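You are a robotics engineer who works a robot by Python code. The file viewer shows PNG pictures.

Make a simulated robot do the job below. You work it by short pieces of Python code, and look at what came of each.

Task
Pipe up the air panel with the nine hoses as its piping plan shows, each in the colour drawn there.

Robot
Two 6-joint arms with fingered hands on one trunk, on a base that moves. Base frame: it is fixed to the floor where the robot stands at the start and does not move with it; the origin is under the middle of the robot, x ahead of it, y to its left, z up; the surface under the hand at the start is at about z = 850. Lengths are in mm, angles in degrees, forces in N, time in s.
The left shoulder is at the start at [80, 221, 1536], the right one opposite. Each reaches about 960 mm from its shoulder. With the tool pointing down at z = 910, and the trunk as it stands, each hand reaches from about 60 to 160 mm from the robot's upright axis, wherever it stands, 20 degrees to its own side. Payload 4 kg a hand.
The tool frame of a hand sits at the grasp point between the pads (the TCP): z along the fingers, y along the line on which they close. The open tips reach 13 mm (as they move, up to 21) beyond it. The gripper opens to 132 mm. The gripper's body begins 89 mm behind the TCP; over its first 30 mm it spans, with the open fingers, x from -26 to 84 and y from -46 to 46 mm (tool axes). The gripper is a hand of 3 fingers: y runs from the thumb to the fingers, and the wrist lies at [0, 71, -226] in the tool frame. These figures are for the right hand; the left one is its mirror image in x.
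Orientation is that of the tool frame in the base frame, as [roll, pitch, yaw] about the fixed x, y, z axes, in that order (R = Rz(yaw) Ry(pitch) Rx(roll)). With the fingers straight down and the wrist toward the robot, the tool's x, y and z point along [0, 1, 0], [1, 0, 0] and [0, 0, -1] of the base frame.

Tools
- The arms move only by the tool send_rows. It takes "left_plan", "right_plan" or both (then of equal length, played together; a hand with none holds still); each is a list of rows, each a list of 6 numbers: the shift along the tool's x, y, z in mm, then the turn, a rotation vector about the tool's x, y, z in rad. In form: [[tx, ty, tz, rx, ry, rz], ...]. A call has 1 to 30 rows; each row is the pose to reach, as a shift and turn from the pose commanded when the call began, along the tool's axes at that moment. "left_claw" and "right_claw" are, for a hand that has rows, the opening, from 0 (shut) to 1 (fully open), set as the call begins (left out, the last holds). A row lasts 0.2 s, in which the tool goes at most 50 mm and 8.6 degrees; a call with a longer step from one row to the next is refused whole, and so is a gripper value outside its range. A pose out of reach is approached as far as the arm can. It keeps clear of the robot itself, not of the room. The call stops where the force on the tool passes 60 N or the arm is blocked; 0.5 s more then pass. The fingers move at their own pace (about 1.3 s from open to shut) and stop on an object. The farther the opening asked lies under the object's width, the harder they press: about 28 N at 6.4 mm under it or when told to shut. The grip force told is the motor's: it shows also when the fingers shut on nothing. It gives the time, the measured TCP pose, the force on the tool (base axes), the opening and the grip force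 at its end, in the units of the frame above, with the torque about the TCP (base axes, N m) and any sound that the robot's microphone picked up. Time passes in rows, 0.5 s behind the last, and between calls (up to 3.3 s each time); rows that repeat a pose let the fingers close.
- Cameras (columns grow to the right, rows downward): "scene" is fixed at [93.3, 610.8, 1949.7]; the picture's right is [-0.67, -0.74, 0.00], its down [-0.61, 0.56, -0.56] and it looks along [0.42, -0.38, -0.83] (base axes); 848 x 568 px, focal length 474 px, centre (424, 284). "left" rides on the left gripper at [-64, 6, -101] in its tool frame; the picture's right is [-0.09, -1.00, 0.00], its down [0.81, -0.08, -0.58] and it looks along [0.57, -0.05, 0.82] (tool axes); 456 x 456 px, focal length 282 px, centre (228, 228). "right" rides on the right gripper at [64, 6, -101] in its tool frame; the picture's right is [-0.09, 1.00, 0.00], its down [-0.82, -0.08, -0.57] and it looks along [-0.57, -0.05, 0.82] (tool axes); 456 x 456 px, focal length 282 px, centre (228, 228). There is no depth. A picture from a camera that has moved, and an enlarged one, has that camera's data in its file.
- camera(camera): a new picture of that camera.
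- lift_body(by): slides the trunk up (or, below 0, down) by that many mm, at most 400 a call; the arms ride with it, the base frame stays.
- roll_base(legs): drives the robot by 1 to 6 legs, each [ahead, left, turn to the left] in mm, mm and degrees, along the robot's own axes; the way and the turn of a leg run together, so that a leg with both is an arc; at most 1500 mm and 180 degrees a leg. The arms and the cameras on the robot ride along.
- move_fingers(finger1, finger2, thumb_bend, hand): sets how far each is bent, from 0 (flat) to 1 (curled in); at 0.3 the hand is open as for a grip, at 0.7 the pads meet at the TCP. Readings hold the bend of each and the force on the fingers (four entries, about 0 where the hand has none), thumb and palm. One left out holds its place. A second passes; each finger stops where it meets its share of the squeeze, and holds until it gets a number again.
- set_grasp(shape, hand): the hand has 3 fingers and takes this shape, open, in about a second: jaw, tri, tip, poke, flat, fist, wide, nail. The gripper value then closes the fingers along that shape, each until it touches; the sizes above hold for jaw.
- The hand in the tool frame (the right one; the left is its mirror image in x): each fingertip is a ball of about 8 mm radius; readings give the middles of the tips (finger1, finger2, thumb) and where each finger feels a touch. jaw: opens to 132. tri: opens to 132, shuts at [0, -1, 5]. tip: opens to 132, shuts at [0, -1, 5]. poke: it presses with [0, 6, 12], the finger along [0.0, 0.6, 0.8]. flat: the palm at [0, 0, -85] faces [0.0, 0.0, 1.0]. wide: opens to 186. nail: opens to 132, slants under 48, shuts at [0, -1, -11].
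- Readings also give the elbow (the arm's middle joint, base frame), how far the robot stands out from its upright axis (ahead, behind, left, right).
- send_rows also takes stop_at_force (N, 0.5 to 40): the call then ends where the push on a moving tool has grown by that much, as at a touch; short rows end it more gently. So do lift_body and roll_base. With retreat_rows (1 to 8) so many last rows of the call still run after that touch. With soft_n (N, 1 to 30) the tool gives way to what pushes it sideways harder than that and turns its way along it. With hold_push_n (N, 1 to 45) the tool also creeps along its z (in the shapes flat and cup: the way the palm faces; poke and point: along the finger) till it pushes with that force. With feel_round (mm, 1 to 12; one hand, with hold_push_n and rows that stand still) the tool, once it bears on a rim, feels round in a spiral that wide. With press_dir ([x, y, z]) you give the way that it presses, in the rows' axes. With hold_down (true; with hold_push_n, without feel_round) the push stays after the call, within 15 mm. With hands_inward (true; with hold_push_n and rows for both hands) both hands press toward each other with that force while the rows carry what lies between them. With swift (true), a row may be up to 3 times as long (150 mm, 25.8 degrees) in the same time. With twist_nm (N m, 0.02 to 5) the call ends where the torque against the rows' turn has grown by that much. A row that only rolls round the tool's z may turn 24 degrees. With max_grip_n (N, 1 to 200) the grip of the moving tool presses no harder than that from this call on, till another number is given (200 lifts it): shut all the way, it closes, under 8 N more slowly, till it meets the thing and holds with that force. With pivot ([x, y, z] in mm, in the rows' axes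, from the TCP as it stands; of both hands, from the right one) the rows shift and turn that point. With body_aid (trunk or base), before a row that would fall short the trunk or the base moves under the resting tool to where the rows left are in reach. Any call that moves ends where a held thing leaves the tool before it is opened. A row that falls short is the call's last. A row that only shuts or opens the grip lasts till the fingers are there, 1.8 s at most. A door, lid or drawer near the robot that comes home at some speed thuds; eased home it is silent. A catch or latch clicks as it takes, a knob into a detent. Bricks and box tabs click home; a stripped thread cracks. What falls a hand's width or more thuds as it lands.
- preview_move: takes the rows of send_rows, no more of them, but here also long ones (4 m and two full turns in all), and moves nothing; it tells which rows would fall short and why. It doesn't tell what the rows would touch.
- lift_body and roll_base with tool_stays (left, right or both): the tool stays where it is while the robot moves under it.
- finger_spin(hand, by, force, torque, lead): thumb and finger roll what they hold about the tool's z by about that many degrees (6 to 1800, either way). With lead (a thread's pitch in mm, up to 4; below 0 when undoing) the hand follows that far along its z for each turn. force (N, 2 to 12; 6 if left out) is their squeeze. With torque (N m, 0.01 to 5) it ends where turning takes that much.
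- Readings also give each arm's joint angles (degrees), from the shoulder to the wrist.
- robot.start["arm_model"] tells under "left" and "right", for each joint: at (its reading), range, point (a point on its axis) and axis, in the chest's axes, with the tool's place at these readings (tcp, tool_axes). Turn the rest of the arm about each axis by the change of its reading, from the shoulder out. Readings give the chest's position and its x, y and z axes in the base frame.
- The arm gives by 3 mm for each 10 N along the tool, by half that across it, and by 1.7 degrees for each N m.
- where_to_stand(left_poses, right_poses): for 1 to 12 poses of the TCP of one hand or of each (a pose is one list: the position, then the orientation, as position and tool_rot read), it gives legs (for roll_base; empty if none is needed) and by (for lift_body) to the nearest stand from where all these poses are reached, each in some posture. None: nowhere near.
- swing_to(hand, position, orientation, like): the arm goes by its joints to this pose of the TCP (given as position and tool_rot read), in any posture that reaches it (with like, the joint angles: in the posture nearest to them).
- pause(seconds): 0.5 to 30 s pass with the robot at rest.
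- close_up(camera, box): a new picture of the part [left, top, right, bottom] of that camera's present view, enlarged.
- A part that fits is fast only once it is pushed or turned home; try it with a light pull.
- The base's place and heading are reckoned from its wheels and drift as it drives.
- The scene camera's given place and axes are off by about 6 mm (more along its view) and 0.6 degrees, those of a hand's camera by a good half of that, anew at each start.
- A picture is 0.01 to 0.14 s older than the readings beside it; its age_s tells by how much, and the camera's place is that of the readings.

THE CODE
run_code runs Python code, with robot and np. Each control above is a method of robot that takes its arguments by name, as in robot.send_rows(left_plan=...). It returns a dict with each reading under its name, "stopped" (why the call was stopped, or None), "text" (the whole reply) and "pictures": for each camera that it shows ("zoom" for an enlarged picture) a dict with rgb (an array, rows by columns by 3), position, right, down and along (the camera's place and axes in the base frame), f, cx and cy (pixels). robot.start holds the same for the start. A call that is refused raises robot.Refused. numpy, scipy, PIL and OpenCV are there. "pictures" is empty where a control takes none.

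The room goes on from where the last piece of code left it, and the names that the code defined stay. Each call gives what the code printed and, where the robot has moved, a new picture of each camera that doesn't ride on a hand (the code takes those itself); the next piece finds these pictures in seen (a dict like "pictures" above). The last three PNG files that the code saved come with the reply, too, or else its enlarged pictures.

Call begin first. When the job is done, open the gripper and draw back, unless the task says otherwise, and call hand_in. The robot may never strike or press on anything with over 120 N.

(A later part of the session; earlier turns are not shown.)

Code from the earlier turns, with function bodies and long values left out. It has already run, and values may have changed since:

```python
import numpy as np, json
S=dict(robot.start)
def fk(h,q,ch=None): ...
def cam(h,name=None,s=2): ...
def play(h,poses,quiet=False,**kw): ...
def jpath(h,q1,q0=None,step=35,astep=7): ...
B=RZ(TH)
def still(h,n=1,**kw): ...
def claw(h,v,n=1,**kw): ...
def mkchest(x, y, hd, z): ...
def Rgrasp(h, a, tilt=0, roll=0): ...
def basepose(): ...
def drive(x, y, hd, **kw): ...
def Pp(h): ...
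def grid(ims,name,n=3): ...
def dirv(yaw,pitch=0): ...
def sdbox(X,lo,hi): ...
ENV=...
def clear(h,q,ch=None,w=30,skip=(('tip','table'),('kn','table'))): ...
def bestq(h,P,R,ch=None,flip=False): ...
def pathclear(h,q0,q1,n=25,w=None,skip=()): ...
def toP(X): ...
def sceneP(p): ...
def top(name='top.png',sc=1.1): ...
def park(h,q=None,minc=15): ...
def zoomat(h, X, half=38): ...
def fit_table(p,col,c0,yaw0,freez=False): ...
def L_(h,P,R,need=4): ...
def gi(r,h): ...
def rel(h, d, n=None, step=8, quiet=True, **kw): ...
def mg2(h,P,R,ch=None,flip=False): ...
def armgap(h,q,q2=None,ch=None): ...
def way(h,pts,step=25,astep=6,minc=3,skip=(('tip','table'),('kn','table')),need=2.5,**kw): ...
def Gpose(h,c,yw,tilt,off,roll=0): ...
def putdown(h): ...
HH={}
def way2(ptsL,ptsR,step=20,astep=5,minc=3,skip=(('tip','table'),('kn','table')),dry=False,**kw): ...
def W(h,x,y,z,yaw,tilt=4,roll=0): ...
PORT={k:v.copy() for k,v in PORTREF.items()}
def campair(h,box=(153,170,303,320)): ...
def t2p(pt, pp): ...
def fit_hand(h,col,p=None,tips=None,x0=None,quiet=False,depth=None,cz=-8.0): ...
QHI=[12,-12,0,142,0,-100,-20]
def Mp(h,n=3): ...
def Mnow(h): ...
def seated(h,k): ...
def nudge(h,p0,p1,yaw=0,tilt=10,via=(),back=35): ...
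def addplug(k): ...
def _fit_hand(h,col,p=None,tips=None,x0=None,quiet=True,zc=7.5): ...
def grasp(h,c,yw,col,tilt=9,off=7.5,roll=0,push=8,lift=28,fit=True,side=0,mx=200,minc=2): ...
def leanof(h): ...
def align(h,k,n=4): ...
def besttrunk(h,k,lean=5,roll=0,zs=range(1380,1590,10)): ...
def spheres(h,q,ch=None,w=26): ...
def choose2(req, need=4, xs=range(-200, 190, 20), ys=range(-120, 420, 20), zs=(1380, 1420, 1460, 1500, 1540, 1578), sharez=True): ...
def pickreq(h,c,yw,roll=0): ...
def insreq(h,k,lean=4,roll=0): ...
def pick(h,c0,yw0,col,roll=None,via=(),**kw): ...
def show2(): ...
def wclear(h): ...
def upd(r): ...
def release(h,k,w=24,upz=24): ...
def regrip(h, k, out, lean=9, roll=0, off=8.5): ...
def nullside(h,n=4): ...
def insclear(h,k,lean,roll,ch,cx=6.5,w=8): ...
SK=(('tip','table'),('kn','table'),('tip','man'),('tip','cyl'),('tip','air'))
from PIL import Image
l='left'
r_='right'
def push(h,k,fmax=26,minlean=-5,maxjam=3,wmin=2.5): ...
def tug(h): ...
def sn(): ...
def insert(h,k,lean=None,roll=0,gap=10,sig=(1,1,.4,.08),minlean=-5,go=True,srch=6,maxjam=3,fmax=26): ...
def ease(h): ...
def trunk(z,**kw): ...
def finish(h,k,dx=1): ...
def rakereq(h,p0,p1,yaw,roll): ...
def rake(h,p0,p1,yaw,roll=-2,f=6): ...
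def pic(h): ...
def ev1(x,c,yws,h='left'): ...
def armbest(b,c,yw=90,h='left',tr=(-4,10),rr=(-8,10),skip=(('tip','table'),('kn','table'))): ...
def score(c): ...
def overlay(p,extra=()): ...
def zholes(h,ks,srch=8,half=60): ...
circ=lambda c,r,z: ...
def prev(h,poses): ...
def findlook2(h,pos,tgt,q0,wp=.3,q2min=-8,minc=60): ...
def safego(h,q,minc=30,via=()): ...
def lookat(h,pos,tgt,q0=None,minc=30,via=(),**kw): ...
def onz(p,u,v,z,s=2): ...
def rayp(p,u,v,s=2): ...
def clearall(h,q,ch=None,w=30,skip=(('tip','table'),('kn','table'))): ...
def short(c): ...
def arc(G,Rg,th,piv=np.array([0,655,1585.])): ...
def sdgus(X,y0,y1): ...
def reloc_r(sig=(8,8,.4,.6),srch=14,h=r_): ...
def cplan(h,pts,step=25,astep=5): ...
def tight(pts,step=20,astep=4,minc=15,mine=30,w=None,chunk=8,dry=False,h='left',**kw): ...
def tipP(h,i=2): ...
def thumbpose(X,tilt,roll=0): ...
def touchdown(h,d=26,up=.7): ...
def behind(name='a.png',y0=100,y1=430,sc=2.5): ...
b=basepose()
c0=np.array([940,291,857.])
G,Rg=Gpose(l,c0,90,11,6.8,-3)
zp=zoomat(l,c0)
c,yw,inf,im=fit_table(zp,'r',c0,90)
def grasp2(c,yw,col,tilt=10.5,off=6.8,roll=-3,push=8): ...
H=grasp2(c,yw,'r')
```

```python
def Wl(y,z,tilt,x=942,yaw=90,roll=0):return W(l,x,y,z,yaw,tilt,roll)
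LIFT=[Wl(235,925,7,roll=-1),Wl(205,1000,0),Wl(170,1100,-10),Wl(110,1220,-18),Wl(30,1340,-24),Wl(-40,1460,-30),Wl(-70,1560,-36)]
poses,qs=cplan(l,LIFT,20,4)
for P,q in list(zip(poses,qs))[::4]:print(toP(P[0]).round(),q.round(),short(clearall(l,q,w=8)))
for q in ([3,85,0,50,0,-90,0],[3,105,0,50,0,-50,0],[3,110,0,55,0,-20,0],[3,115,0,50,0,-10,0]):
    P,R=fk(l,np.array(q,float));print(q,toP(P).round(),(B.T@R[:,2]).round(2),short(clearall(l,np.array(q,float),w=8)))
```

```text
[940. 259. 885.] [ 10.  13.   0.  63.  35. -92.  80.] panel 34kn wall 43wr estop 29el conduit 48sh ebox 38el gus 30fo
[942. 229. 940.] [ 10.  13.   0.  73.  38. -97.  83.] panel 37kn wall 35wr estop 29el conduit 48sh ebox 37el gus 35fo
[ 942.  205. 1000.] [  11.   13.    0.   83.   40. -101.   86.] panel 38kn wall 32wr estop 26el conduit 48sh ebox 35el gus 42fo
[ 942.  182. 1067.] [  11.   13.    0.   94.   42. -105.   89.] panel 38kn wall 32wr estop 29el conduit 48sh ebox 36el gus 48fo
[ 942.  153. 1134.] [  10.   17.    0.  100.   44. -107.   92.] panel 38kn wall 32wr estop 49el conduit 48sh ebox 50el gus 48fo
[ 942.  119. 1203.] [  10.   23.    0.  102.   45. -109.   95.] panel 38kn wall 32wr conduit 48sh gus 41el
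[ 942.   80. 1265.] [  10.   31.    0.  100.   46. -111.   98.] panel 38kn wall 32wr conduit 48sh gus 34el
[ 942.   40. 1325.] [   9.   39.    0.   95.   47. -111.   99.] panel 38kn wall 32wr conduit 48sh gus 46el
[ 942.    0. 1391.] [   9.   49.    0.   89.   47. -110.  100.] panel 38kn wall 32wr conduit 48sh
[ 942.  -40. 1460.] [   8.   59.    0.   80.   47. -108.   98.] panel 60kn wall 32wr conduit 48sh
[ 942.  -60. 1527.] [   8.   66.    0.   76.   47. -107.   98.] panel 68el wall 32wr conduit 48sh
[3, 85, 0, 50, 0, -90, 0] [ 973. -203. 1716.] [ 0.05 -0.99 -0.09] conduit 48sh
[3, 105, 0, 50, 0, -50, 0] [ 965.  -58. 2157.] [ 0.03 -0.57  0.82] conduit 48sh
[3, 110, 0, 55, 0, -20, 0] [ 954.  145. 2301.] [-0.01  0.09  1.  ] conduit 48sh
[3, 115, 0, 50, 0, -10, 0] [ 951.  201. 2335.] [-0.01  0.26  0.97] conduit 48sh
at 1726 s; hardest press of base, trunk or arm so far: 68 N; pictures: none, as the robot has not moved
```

```python
LIFT=[Wl(225,920,8,roll=-1),Wl(190,1000,1),Wl(160,1100,-9),Wl(110,1220,-18),Wl(30,1340,-24),Wl(-40,1460,-30),Wl(-70,1560,-36)]
r=tight(LIFT,step=15,chunk=8,mine=26);gi(S,l)
QN1=np.array([3,85,0,50,0,-90,0.]);QN2=np.array([3,105,0,50,0,-50,0.])
q0=np.array(S['left_joint angles'])
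for t in np.linspace(0,1,6):
    q=q0+(QN1-q0)*t;print(toP(fk(l,q)[0]).round(),short(clearall(l,q,w=8)))
grid([cam(l)['rgb']],'a.png',1)
```

```text
path panel 34kn wall 32wr estop 33el conduit 48sh ebox 40el gus 29fo q [   8.   70.    0.   73.   47. -106.   97.]
  w 6.5 g 28.3 [[-12.3, 10.7, -10.7], [11.9, 13.4, -10.5], [0.2, -8.8, -14.4]] [8.7, 13.0, 0.0, 0.0, 21.6, 0.1] [[-10.5, 4.2, -6.8], [11.3, 8.2, -7.2], [2.3, -4.7, -7.4]]
[ 942.  -65. 1565.] wall 32wr conduit 48sh
[ 962. -110. 1594.] wall 39wr conduit 48sh
[ 977. -145. 1628.] wall 48wr conduit 48sh
[ 983. -172. 1663.] wall 57wr conduit 48sh
[ 982. -191. 1693.] wall 67wr conduit 48sh
[ 973. -204. 1715.] conduit 48sh
at 1742 s; hardest press of base, trunk or arm so far: 68 N; pictures: scene, a.png
```

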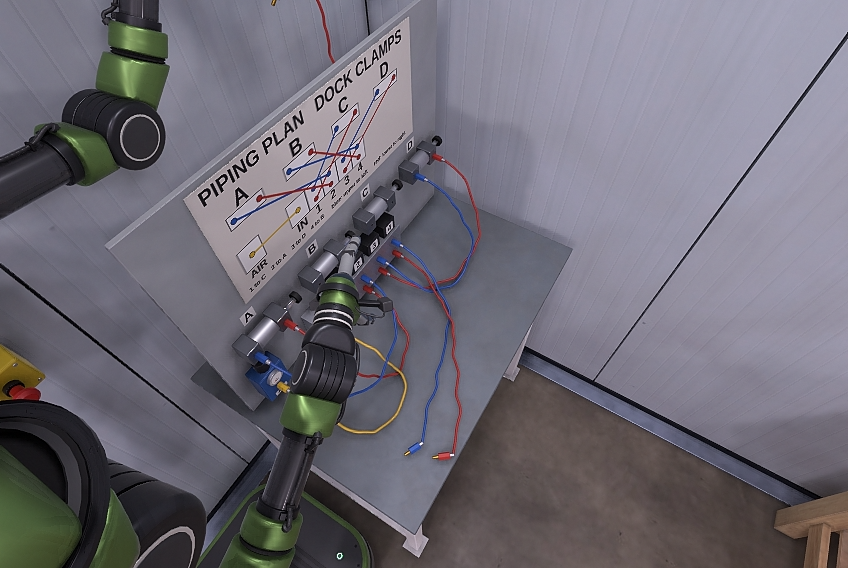

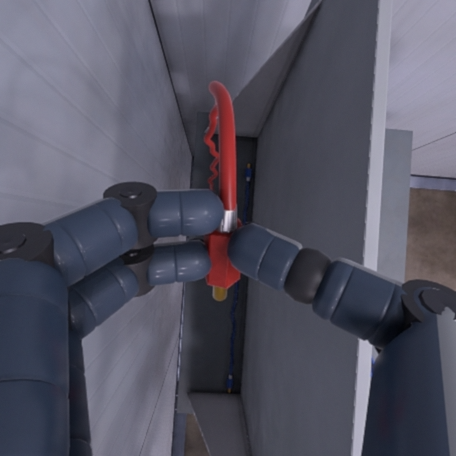

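```python
def slowgo(h,qs,step=22,astep=4,minc=25):
    qs=[np.array(S[h+'_joint angles'],float)]+[np.array(q,float) for q in qs];poses=[]
    c=min(pathclear(h,a,b) for a,b in zip(qs[:-1],qs[1:]))
    if c[0]<minc:raise Exception('clearance %s'%(c,))
    for a,b in zip(qs[:-1],qs[1:]):poses+=jpath(h,b,a,step,astep)
    t=prev(h,poses)
    if 'every row' not in t:raise Exception(t)
    r=play(h,poses,quiet=True);print(c,S[h+'_joint angles'],Pp(h));return r
r=slowgo(l,[QN1,QN2]);r=still(l,8);gi(r,l)
grid([cam(l)['rgb'],cam(r_)['rgb']],'a.png',2)
```

```text
(31.8, 'wrist', 'wall') [2.9, 104.1, 0.0, 53.1, 0.0, -52.0, 0.2] [ 965.85  -54.65 2156.53]
  w 6.5 g 27.9 [[-12.3, 10.7, -10.7], [11.9, 13.4, -10.5], [0.2, -8.8, -14.4]] [10.5, 13.8, 0.0, 0.0, 25.8, 0.1] [[-9.4, 5.1, -5.7], [10.1, 7.6, -7.4], [2.6, -4.7, -7.7]]
at 1760 s; hardest press of base, trunk or arm so far: 68 N; pictures: scene, a.png
```

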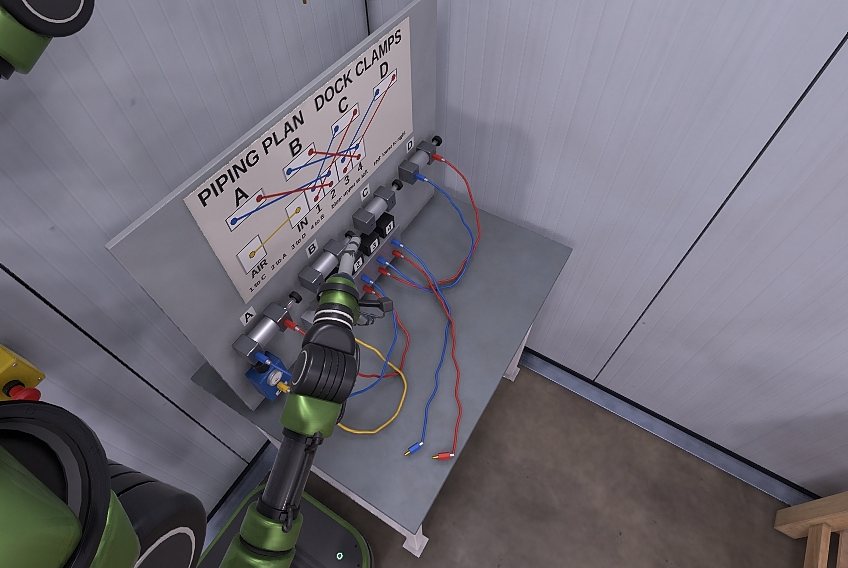

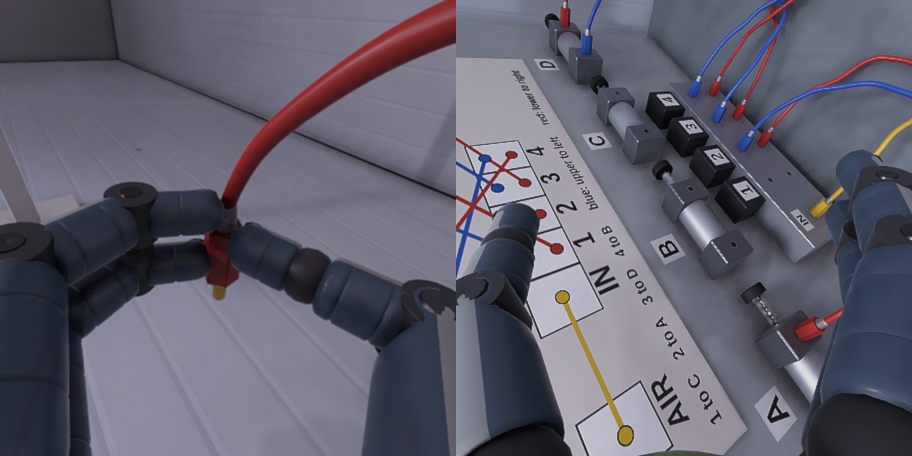

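```python
ps_=sceneP(seen['scene']);o,d=rayp(ps_,305,5,1)
print([ (o+d*(x-o[0])/d[0]).round() for x in(860,880,900,920)])
for q in ([3,100,0,90,0,-90,0],[0,95,0,100,0,-100,0]):
    P,R=fk(l,np.array(q,float));print(q,toP(P).round(),(B.T@R[:,2]).round(2))
```

```text
[array([ 860.,  -34., 1567.]), array([ 880.,  -54., 1554.]), array([ 900.,  -73., 1541.]), array([ 920.,  -93., 1528.])]
[3, 100, 0, 90, 0, -90, 0] [ 955.  119. 2158.] [ 0.03 -0.64  0.77]
[0, 95, 0, 100, 0, -100, 0] [ 927.  130. 2105.] [ 0.   -0.71  0.71]
at 1760 s; hardest press of base, trunk or arm so far: 68 N; pictures: none, as the robot has not moved
```

```python
drive(400,734,-90);still(r_,2);reloc_r();gi(S,l)
drive(-60,738,-90);claw(r_,26/132,2);park(r_,QHI)
drive(-60,738,0);drive(-60,130,0);gi(S,l);print(Pp(l))
for h in (l,r_):
  for k in('l1','u1'):
    print(h,k,[(ro,insclear(h,k,7,ro,mkchest(110,60 if h==l else 200,0,1450))) for ro in(-15,-10,-5,0,5)])
```

```text
drive None [401.17 737.24 -89.65] [828.0, 290.0, 297.0, 304.0]
reloc [5.35 0.83 0.01 0.08] [['BL', 'BR', 'CL', 'CR', 'u1', 'l1']] res 0.3
reloc [ 0.19 -0.   -0.04  0.01] [['BL', 'BR', 'CL', 'CR', 'u1', 'l1']] res 0.3
base [396.73 736.93 -89.73]
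  w 6.5 g 27.7 [[-12.3, 10.7, -10.7], [11.9, 13.4, -10.5], [0.2, -8.8, -14.4]] [10.7, 14.7, 0.0, 0.1, 26.4, 0.0] [[-8.3, 4.7, -5.7], [11.4, 7.8, -7.5], [1.7, -4.9, -8.3]]
drive None [-51.94 740.03 -90.53] [828.0, 290.0, 297.0, 304.0]
drive None [-59.64 738.29  -1.73] [828.0, 290.0, 296.0, 327.0]
drive None [-66.75 141.5   -0.63] [828.0, 290.0, 294.0, 328.0]
  w 6.4 g 27.5 [[-12.3, 10.7, -10.7], [11.9, 13.4, -10.5], [0.2, -8.8, -14.4]] [10.5, 12.5, 0.0, 0.0, 25.5, 0.1] [[-8.7, 4.5, -4.5], [11.1, 7.2, -4.8], [1.4, -5.5, -6.6]]
[ 730.39  390.23 2157.16]
left l1 [(-15, (np.float64(18.3), (-8.5, 'kn', 'pIN'))), (-10, (np.float64(17.1), (-5.6, 'kn', 'pIN'))), (-5, (np.float64(15.5), (-0.1, 'kn', 'pIN'))), (0, (np.float64(13.6), (3.2, 'flange', 'cyl'))), (5, (np.float64(11.2), (2.2, 'wrist', 'cyl')))]
left u1 [(-15, (np.float64(12.3), (3.3, 'flange', 'cyl'))), (-10, (np.float64(11.3), (3.4, 'flange', 'cyl'))), (-5, (np.float64(10.5), (3.4, 'flange', 'cyl'))), (0, (np.float64(9.8), (3.3, 'flange', 'cyl'))), (5, (np.float64(9.2), (3.2, 'flange', 'cyl')))]
right l1 [(-15, (np.float64(7.7), (-1.5, 'wrist', 'pAR'))), (-10, (np.float64(10.9), (0.6, 'wrist', 'cyl'))), (-5, (np.float64(13.5), (-0.1, 'kn', 'pu2'))), (0, (np.float64(15.5), (-4.1, 'kn', 'pu2'))), (5, (np.float64(17.2), (-7.4, 'kn', 'pu2')))]
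right u1 [(-15, (np.float64(8.7), (3.2, 'flange', 'cyl'))), (-10, (np.float64(9.2), (3.2, 'flange', 'cyl'))), (-5, (np.float64(9.7), (3.2, 'flange', 'cyl'))), (0, (np.float64(10.3), (3.3, 'flange', 'cyl'))), (5, (np.float64(11.0), (3.4, 'flange', 'cyl')))]
at 1792 s; hardest press of base, trunk or arm so far: 68 N; pictures: scene
```

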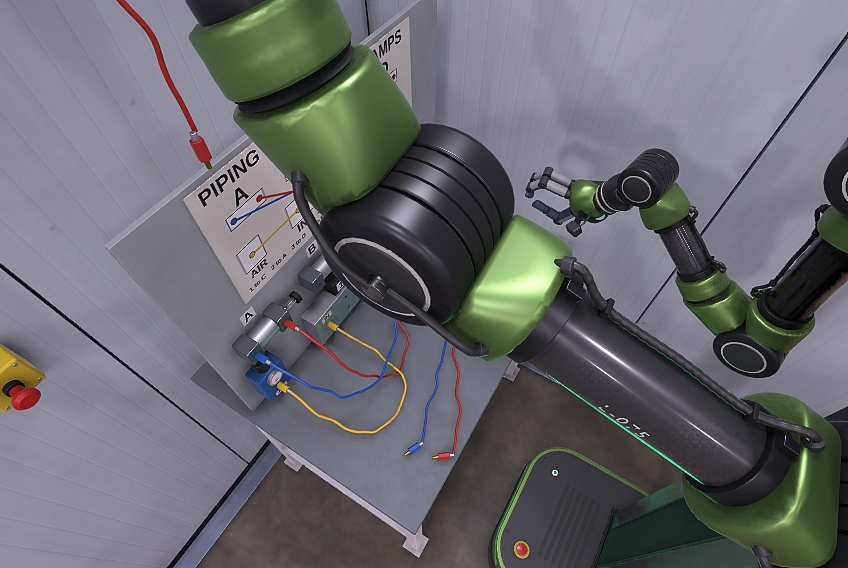

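```python
p=lookat(r_,[430,-80,1280],[774,40,1020],q0=[12,-10,0,135,0,-100,70],q2min=-20,minc=20)
QLOOK=np.array(S['right_joint angles']);claw(r_,1,4)
p=reloc_r((25,25,.4,1.5),22);Image.fromarray(overlay(p)).save('a.png');gi(S,l)
claw(r_,26/132,1);QRO=np.array([-25,-12,0,142,0,-100,0.]);park(r_,QRO)
Pt,Rt=L_(l,*W(l,470,-40,1560,70,0,-50),3);qt=bestq(l,Pt,Rt);print(qt,clear(l,qt,w=8),armgap(l,qt),(B.T@Rt).round(2))
```

```text
cam [ 429.38  -68.29 1300.06] [ 0.75  0.23 -0.62] [ 19.  -2.   0. 108.  74. -91.   4.] (223.7, 'wrist', 'rwall')
reloc [ -8.65 -10.31   0.01  -0.41] [['BL', 'BR', 'CL', 'CR', 'u1', 'l1']] res 0.2
reloc [ 0.02 -0.   -0.02 -0.  ] [['BL', 'BR', 'CL', 'CR', 'u1', 'l1']] res 0.2
base [-58.9  145.77  -0.22]
  w 6.5 g 27.8 [[-12.3, 10.7, -10.7], [11.9, 13.4, -10.5], [0.2, -8.8, -14.4]] [10.4, 12.7, 0.1, 0.0, 25.6, 0.0] [[-8.3, 4.2, -5.1], [11.1, 6.6, -4.0], [1.7, -5.1, -6.8]]
[ -49.5    36.06    0.    127.66  -10.22 -110.62   22.72] (362.6, 'tip', 'panel') -6.435631886688498 [[ 0.42  0.09  0.9 ]
 [ 0.87  0.25 -0.43]
 [-0.26  0.96  0.03]]
at 1810 s; hardest press of base, trunk or arm so far: 68 N; pictures: scene, a.png
```

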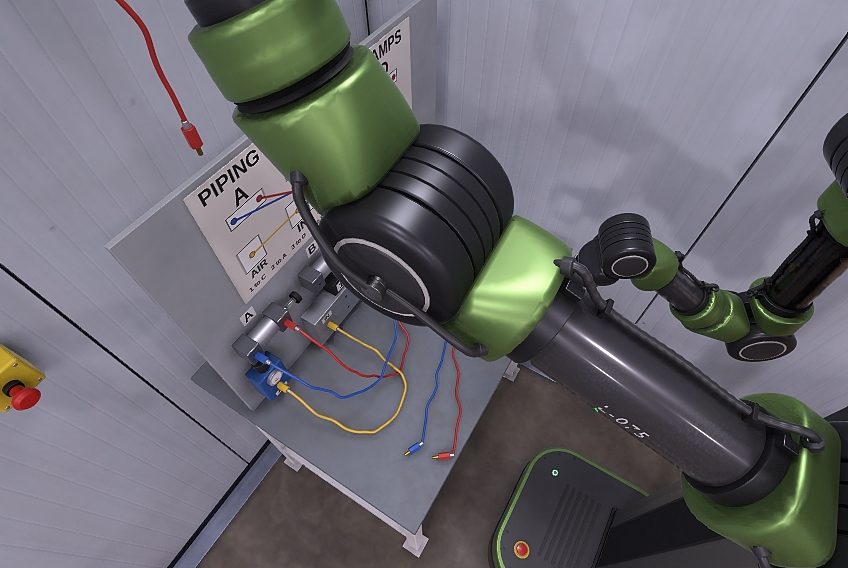

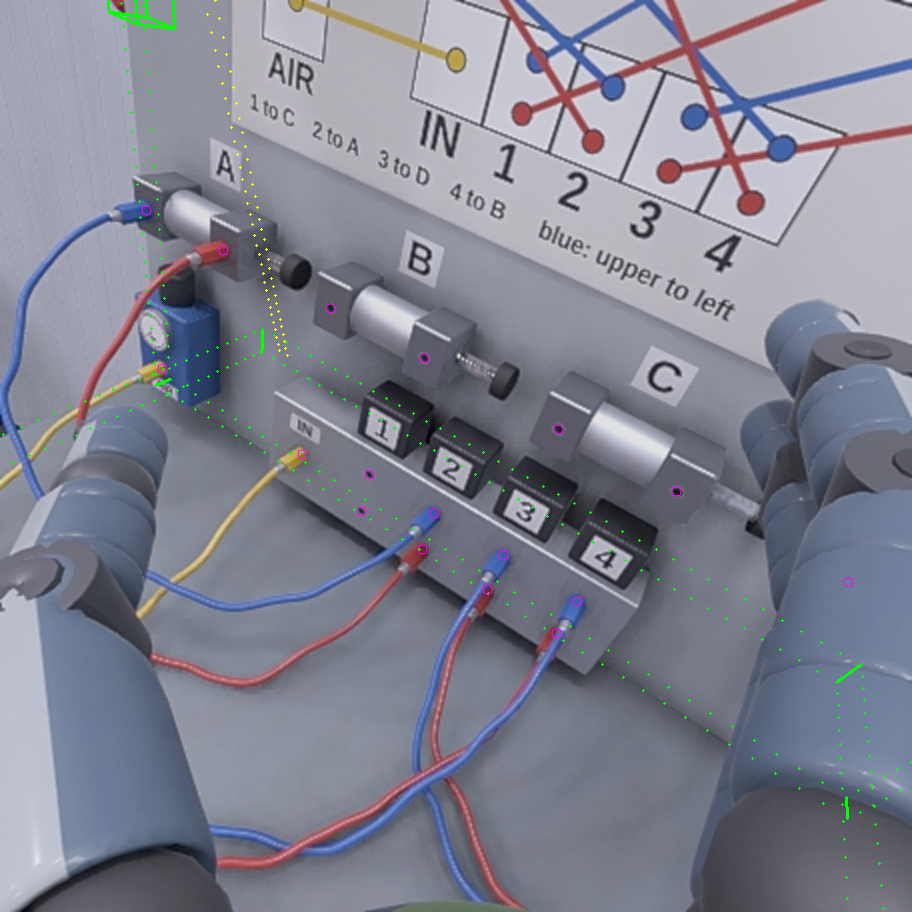

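```python
QRO=np.array([28,-12,0,142,0,-100,0.]);park(r_,QRO);print(Pp(r_),clear(r_,QRO),armgap(l,qt))
Pt,Rt=L_(l,*W(l,465,-70,1560,70,0,-50),3);qt=bestq(l,Pt,Rt);print(qt,armgap(l,qt))
qv=np.array([-35,75,0,100,0,-95,5.]);print(toP(fk(l,qv)[0]))
r=slowgo(l,[qv,qt],step=30,astep=5);r=still(l,5);gi(r,l)
```

```text
[ 406.72 -282.54 1256.17] (167.6, 'kn', 'rwall') 155.31936762819396
[ -52.12   38.82    0.    123.52  -10.74 -111.43   25.12] 143.22236295627806
[ 576.88  -12.83 1912.54]
(341.6, 'kn', 'wall') [-52.5, 38.4, 0.0, 124.2, -11.3, -111.4, 25.0] [ 464.06  -70.39 1560.67]
  w 6.5 g 27.7 [[-12.3, 10.7, -10.7], [11.9, 13.4, -10.5], [-0.5, -7.4, -15.3]] [9.8, 13.2, 0.0, 0.0, 25.5, 0.0] [[-7.6, 5.7, -5.6], [11.5, 8.1, -5.8], [0.4, -5.1, -6.9]]
at 1823 s; hardest press of base, trunk or arm so far: 68 N; pictures: scene
```

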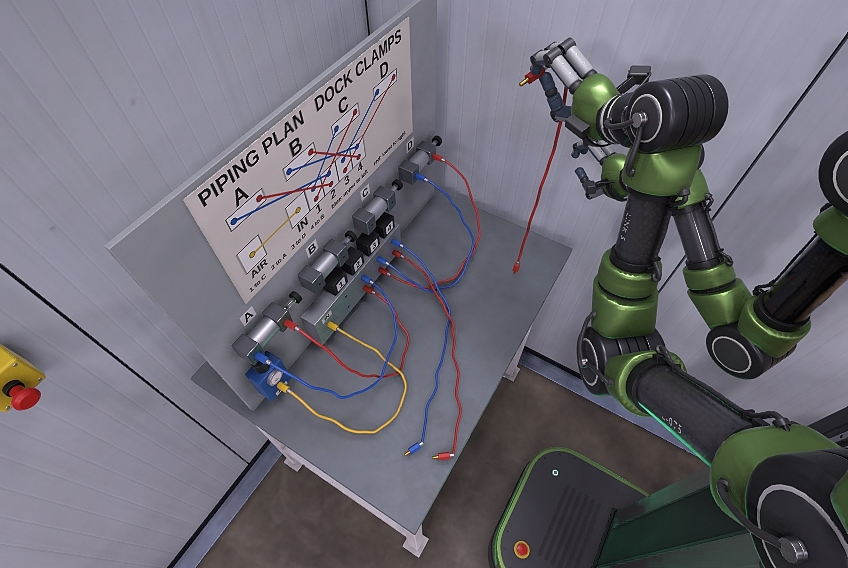

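```python
r=way(l,[W(l,480,-50,1460,72,0,-45),W(l,485,30,1390,78,0,-38),W(l,490,140,1270,82,0,-28)],step=14,astep=4,quiet=True,skip=SK);gi(r,l)
z=top(sc=1.0)
```

```text
w 6.3 g 28.2 [[-12.3, 10.7, -10.7], [11.9, 13.4, -10.5], [-0.5, -7.4, -15.3]] [10.6, 13.5, 0.1, 0.0, 25.3, 0.0] [[-8.4, 5.4, -5.3], [10.2, 8.4, -6.8], [1.0, -4.8, -6.6]]
at 1835 s; hardest press of base, trunk or arm so far: 68 N; pictures: scene, top.png
```

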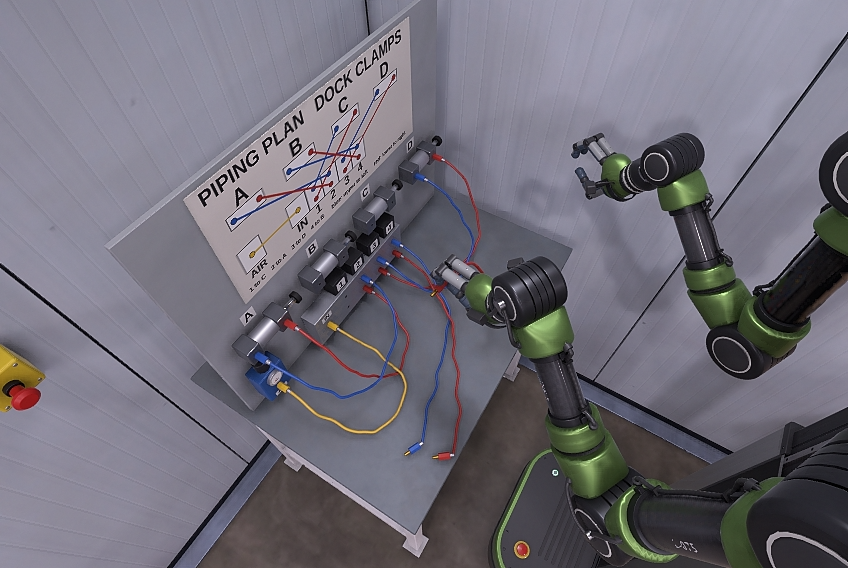

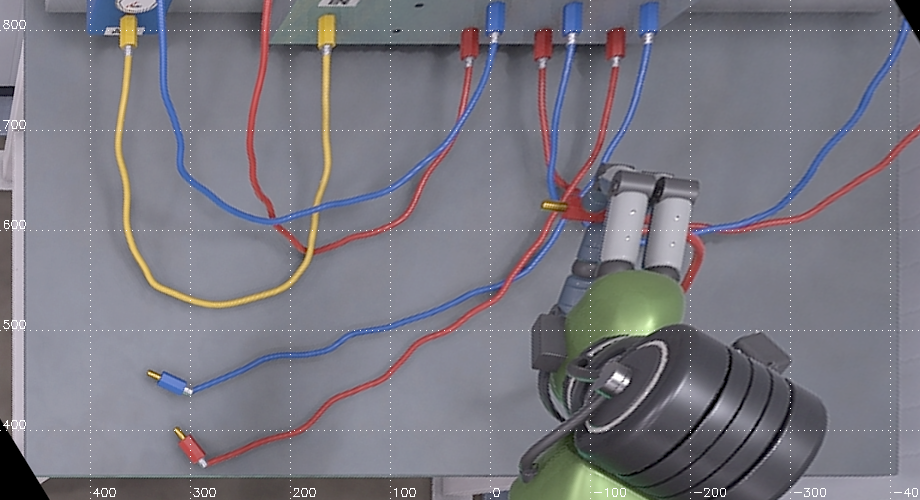

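```python
r=way(l,[W(l,500,230,1150,80,0,-18),W(l,520,270,1080,70,3,-8)],step=14,astep=4,quiet=True,skip=SK);gi(r,l)
z=top(sc=1.0);grid([cam(l)['rgb'],cam(r_)['rgb']],'a.png',2)
```

```text
w 6.3 g 27.9 [[-12.3, 10.7, -10.7], [11.9, 13.4, -10.5], [-0.5, -7.4, -15.3]] [11.0, 13.3, 0.1, 0.1, 25.4, 0.1] [[-8.2, 4.8, -5.0], [9.0, 8.2, -5.6], [0.5, -4.8, -7.1]]
at 1839 s; hardest press of base, trunk or arm so far: 68 N; pictures: scene, top.png, a.png
```

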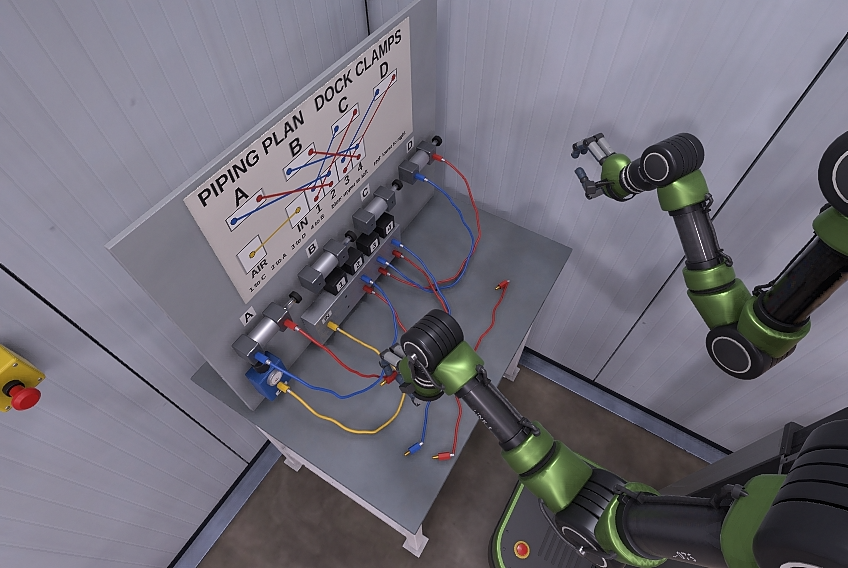

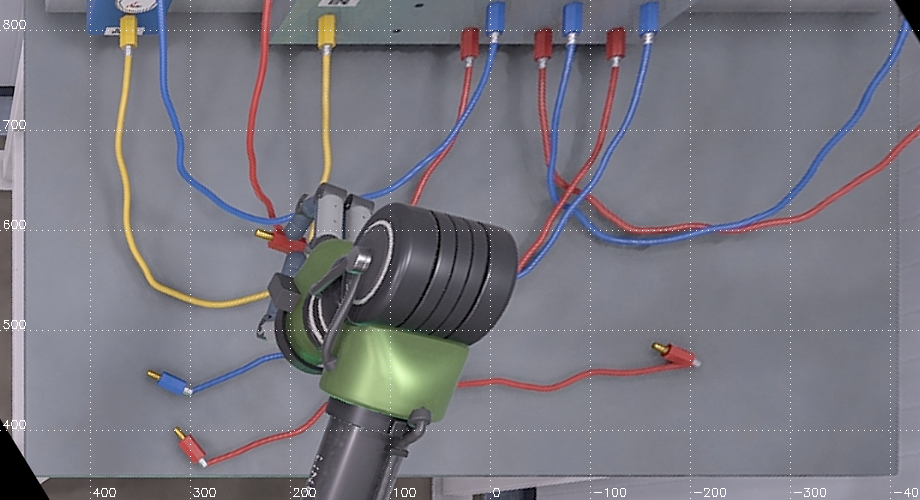

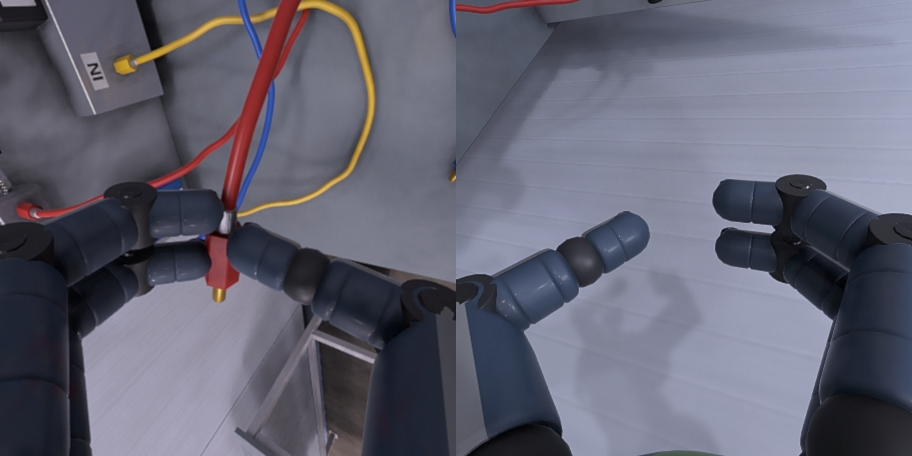

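```python
r=way(l,[W(l,490,350,1050,85,3,-6),W(l,480,440,1030,88,3,-4)],step=12,astep=4,quiet=True,skip=SK);gi(r,l)
z=top(sc=1.0)
```

```text
w 6.3 g 27.6 [[-12.3, 10.7, -10.7], [11.9, 13.4, -10.5], [-0.5, -7.4, -15.3]] [10.5, 13.5, 0.1, 0.0, 25.1, 0.0] [[-8.6, 4.7, -5.1], [10.5, 6.4, -5.6], [0.4, -4.3, -6.5]]
at 1843 s; hardest press of base, trunk or arm so far: 68 N; pictures: scene, top.png
```

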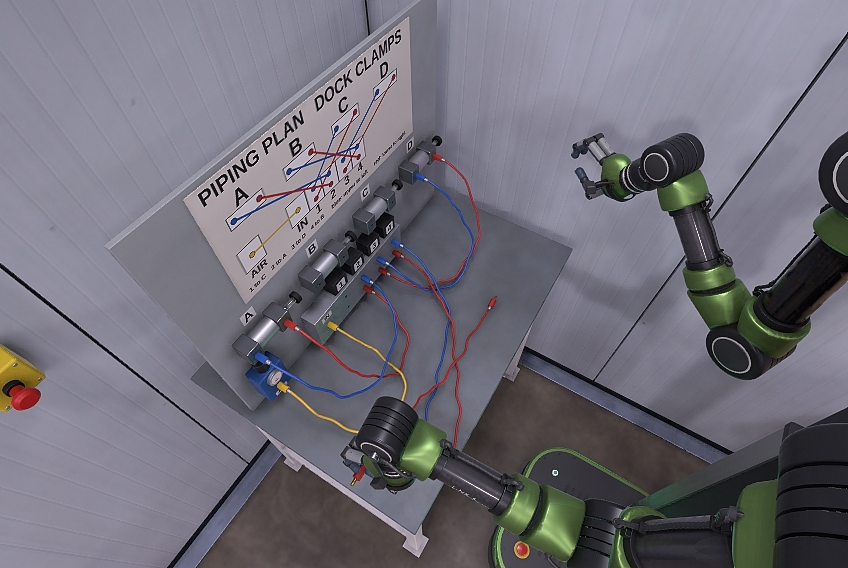

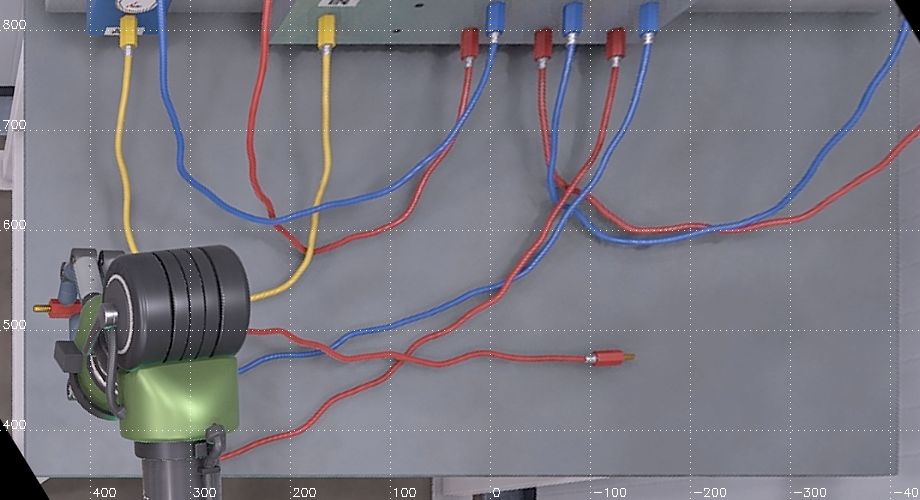

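```python
print(mg2(r_,*pickreq(r_,[472,-118,857],-90,3)[0][1:],mkchest(*basepose(),1578)))
print(choose2([insreq(l,'l1',7,0),insreq(r_,'CR',4,0)],need=8))
trunk(1565)
H=pick(r_,np.array([472,-118.]),-90,'r',off=6.8)
HH[l]=fit_hand(l,'r');gi(S,l)
grid([H['im'],HH[l]['im']],'a.png',2)
```

```text
-2.339700065208703
(np.float64(8.1), 40, 40, [1380, 1578])
plug [ 471.49 -112.77  856.99] -86.9 {'n': 255, 'rms': 0.14, 'spin': -3, 'pitch': -0.6}
touch [ 0.67 -3.48  0.93] [0.0, 0.0, 0.0, 0.1, 1.9, 0.1] True
  w 7.1 g 19.8 [[11.7, 12.4, -9.6], [-12.2, 11.8, -10.5], [0.4, -10.2, -14.1]] [8.3, 8.6, 0.0, 0.0, 13.9, 0.0] [[9.4, 6.6, -6.8], [-9.6, 6.1, -5.4], [-0.3, -6.1, -10.4]]
  in hand right : c [-4.9   0.77 -8.  ] tip [-31.66  -2.02  -4.34] yaw -5.9 pitch -7.7 spin 28 rms 0.33 n 278
  in hand left : c [ 9.74  1.43 -8.  ] tip [36.88  1.19 -7.92] yaw 0.5 pitch -0.2 spin 24 rms 0.19 n 271
  w 6.3 g 27.9 [[-12.3, 10.7, -10.7], [11.9, 13.4, -10.5], [-0.5, -7.4, -15.3]] [10.5, 13.5, 0.0, 0.1, 25.2, 0.2] [[-7.8, 4.8, -5.2], [9.3, 7.2, -6.3], [1.2, -5.6, -7.2]]
at 1858 s; hardest press of base, trunk or arm so far: 68 N; pictures: scene, a.png
```

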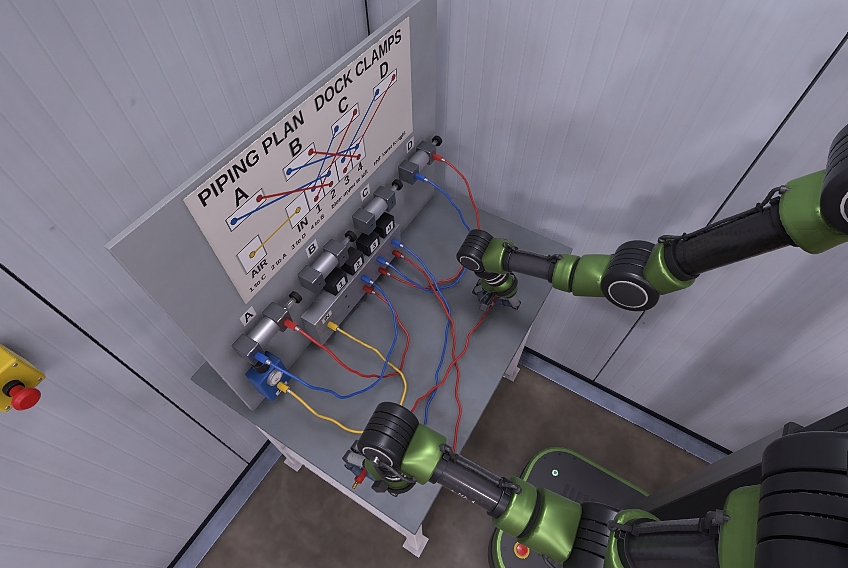

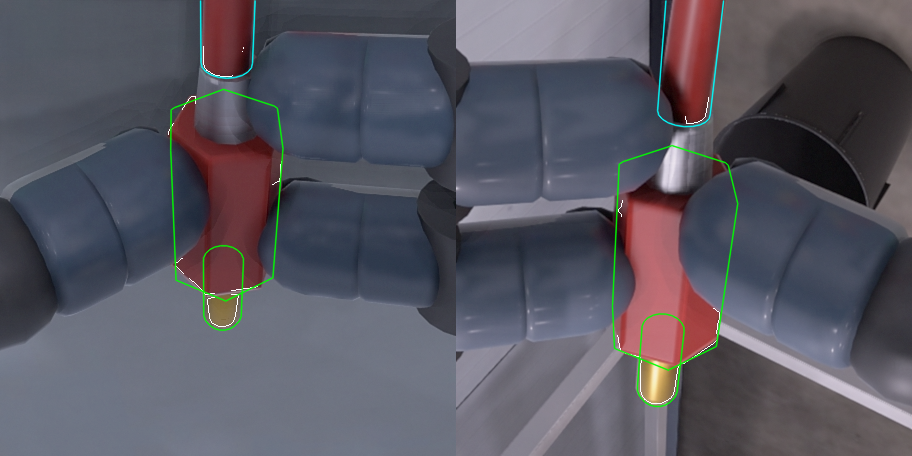

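```python
drive(-5,125,0,tool_stays='both');trunk(1578,tool_stays='both')
PL=[W(l,440,425,930,90,9,-3),W(l,425,415,878,90,9,-3)]
PR=[W(r_,462,-150,880,-88,9,3),W(r_,460,-172,876,-88,9,3)]
r=way2(PL,PR)
putdown(r_);H=pick(r_,np.array([460,-177.]),-88,'r',off=7.2)
z=top(sc=1.0);grid([H['timg'],H['im'],cam(l)['rgb']],'a.png',3)
```

```text
drive None [ -3.61 129.26  -0.02] [582.0, 290.0, 341.0, 296.0]
way2 clear (103.9, 'cam', 'table', 'right') gap 282 {'left': array([   4.65,    4.41,    0.  ,   75.08,  -10.82, -112.5 ,   -1.91]), 'right': array([   4.87,   12.83,    0.  ,   63.49,  -11.96, -112.37,   -4.33])}
stop None [(array([427.27, 414.33, 878.37]), 6.3, 28.0), (array([ 460.41, -171.49,  876.87]), 7.1, 19.0)]
plug [ 460.37 -178.13  856.99] -96.0 {'n': 248, 'rms': 0.14, 'spin': -4, 'pitch': -1.0}
touch [-0.67  0.88  1.03] [0.0, 0.0, 0.0, 0.0, 0.2, 0.0] True
  w 6.3 g 28.4 [[12.1, 11.4, -11.1], [-12.1, 12.4, -10.4], [0.1, -9.0, -15.0]] [8.1, 14.0, 0.0, 0.1, 21.1, 0.1] [[11.6, 6.1, -8.5], [-10.1, 7.4, -5.3], [-0.9, -4.1, -9.7]]
  in hand right : c [-8.16  1.28 -8.  ] tip [-35.04  -0.8   -4.84] yaw -4.4 pitch -6.7 spin -14 rms 0.23 n 261
at 1881 s; hardest press of base, trunk or arm so far: 68 N; pictures: scene, top.png, a.png
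```

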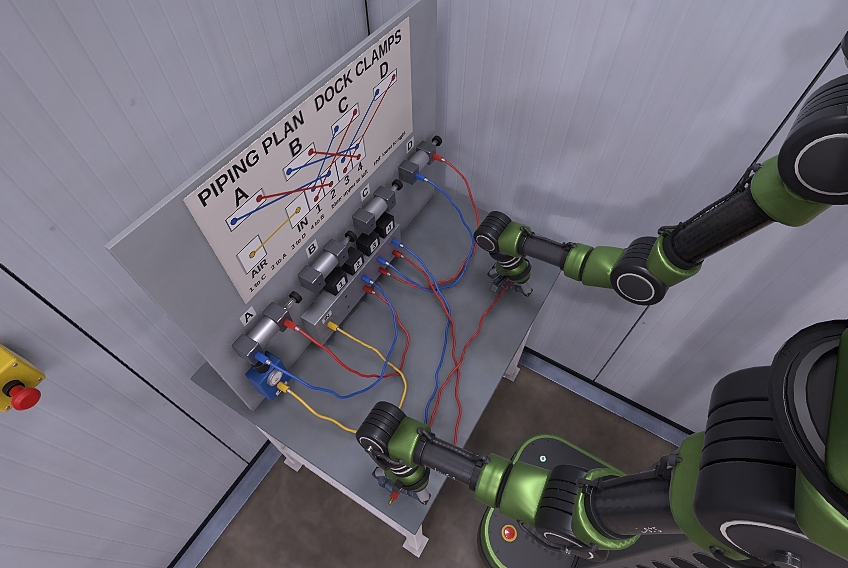

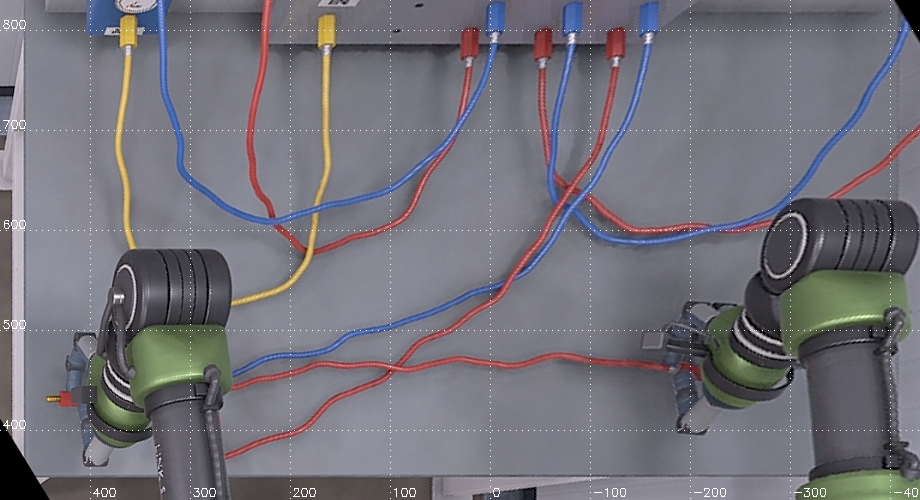

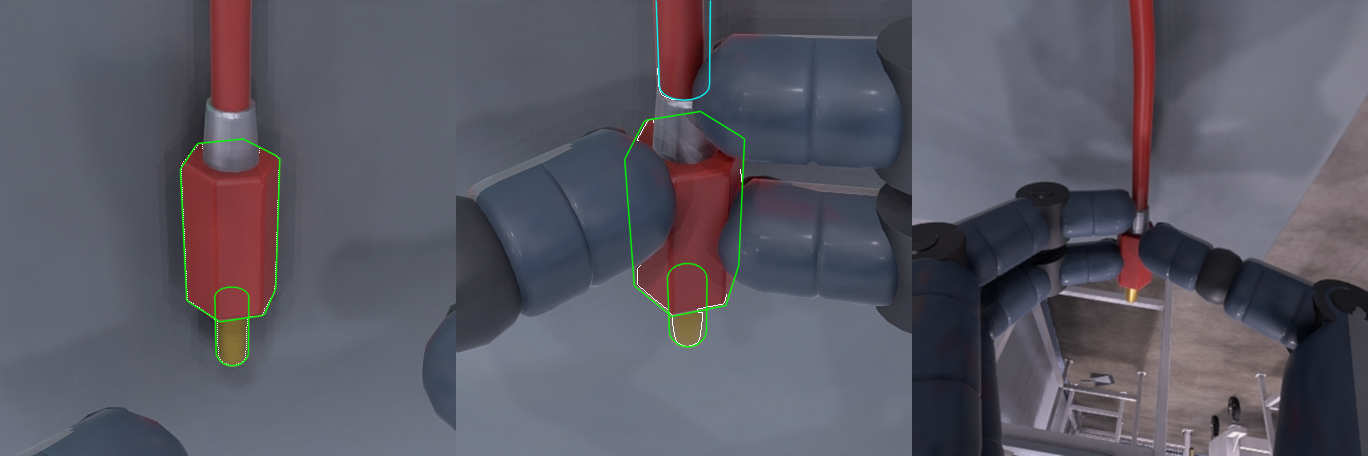

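```python
putdown(l);H=pick(l,np.array([428,423.]),90,'r',off=5.8)
grid([H['timg'],H['im']],'a.png',2)
```

```text
plug [426.33 424.1  856.99] 91.9 {'n': 237, 'rms': 0.14, 'spin': 4, 'pitch': -0.8}
touch [ 1.14 -0.66  1.23] [0.1, 0.1, 0.1, 0.0, 0.7, 0.1] True
  w 6.8 g 27.8 [[-12.0, 11.4, -11.5], [12.0, 13.2, -10.1], [-0.4, -8.8, -15.0]] [8.8, 12.8, 0.0, 0.1, 21.3, 0.0] [[-11.5, 6.2, -8.5], [12.9, 8.3, -5.6], [1.2, -3.9, -10.5]]
  in hand left : c [ 7.24  1.54 -8.  ] tip [34.26  0.15 -5.7 ] yaw 2.9 pitch -4.9 spin -47 rms 0.13 n 242
at 1900 s; hardest press of base, trunk or arm so far: 68 N; pictures: scene, a.png
```

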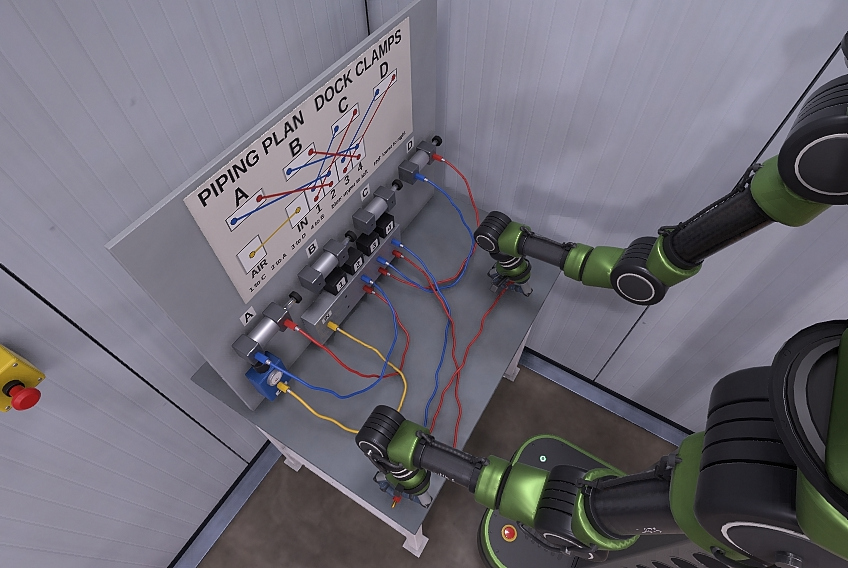

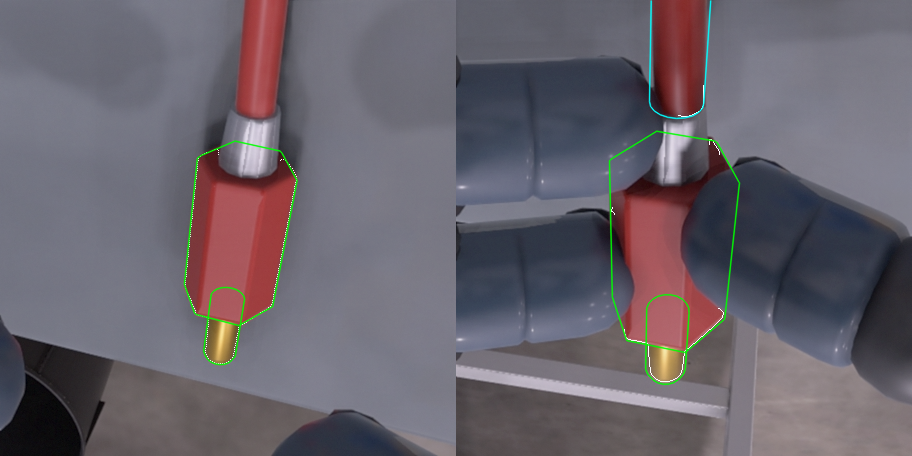

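```python
PL=[W(l,440,400,960,88,8,-3),W(l,470,370,1060,70,8,-3),W(l,510,330,1110,40,8,-3)]
PR=[W(r_,460,-160,960,-85,8,3),W(r_,480,-120,1060,-65,8,3),W(r_,520,-50,1130,-35,8,3)]
r=way2(PL,PR)
drive(70,50,0)
ch=mkchest(*basepose(),1420)
for ro in(-3,0,2,4,6):
    R=Rgrasp(l,dirv(0),7,ro);P=PORT['l1']-[13,0,0]-B.T@R@np.array([7,1,-8]);q=bestq(l,P,R,ch)
    for w in(8,24):
        L,N=spheres(l,q,ch,w);print(ro,w,[(k,round((sdbox(L[:,:3],*ENV[k])-L[:,3]).min(),1)) for k in('pIN','pu2','pl2')],end=' ')
    print()
print(besttrunk(l,'l1',7,1),besttrunk(r_,'CR',4,0),Pp(l),Pp(r_))
```

```text
way2 clear (118.2, 'cam', 'table', 'left') gap 153 {'left': array([ -12.75,   -2.52,    0.  ,  118.32,  -34.64, -112.01,  -40.51]), 'right': array([ -16.76,   -0.98,    0.  ,  119.58,  -35.63, -112.09,  -42.14])}
stop None [(array([ 511.22,  330.13, 1110.67]), 6.7, 27.3), (array([ 516.48,  -48.08, 1130.07]), 5.9, 28.3)]
drive None [69.32 45.35 -0.22] [547.0, 290.0, 309.0, 308.0]
-3 8 [('pIN', np.float64(2.3)), ('pu2', np.float64(10.9)), ('pl2', np.float64(16.0))] -3 24 [('pIN', np.float64(-0.5)), ('pu2', np.float64(6.4)), ('pl2', np.float64(8.0))] 
0 8 [('pIN', np.float64(6.0)), ('pu2', np.float64(9.1)), ('pl2', np.float64(15.9))] 0 24 [('pIN', np.float64(3.4)), ('pu2', np.float64(4.6)), ('pl2', np.float64(7.9))] 
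2 8 [('pIN', np.float64(8.5)), ('pu2', np.float64(8.1)), ('pl2', np.float64(15.7))] 2 24 [('pIN', np.float64(6.0)), ('pu2', np.float64(3.8)), ('pl2', np.float64(7.8))] 
4 8 [('pIN', np.float64(11.0)), ('pu2', np.float64(7.4)), ('pl2', np.float64(15.7))] 4 24 [('pIN', np.float64(8.5)), ('pu2', np.float64(3.4)), ('pl2', np.float64(7.7))] 
6 8 [('pIN', np.float64(13.5)), ('pu2', np.float64(6.9)), ('pl2', np.float64(15.6))] 6 24 [('pIN', np.float64(11.1)), ('pu2', np.float64(3.3)), ('pl2', np.float64(7.6))] 
(np.float64(9.7), 1420) (np.float64(8.9), 1580) [ 580.77  253.87 1110.57] [ 587.72 -126.65 1131.57]
at 1907 s; hardest press of base, trunk or arm so far: 68 N; pictures: scene
```

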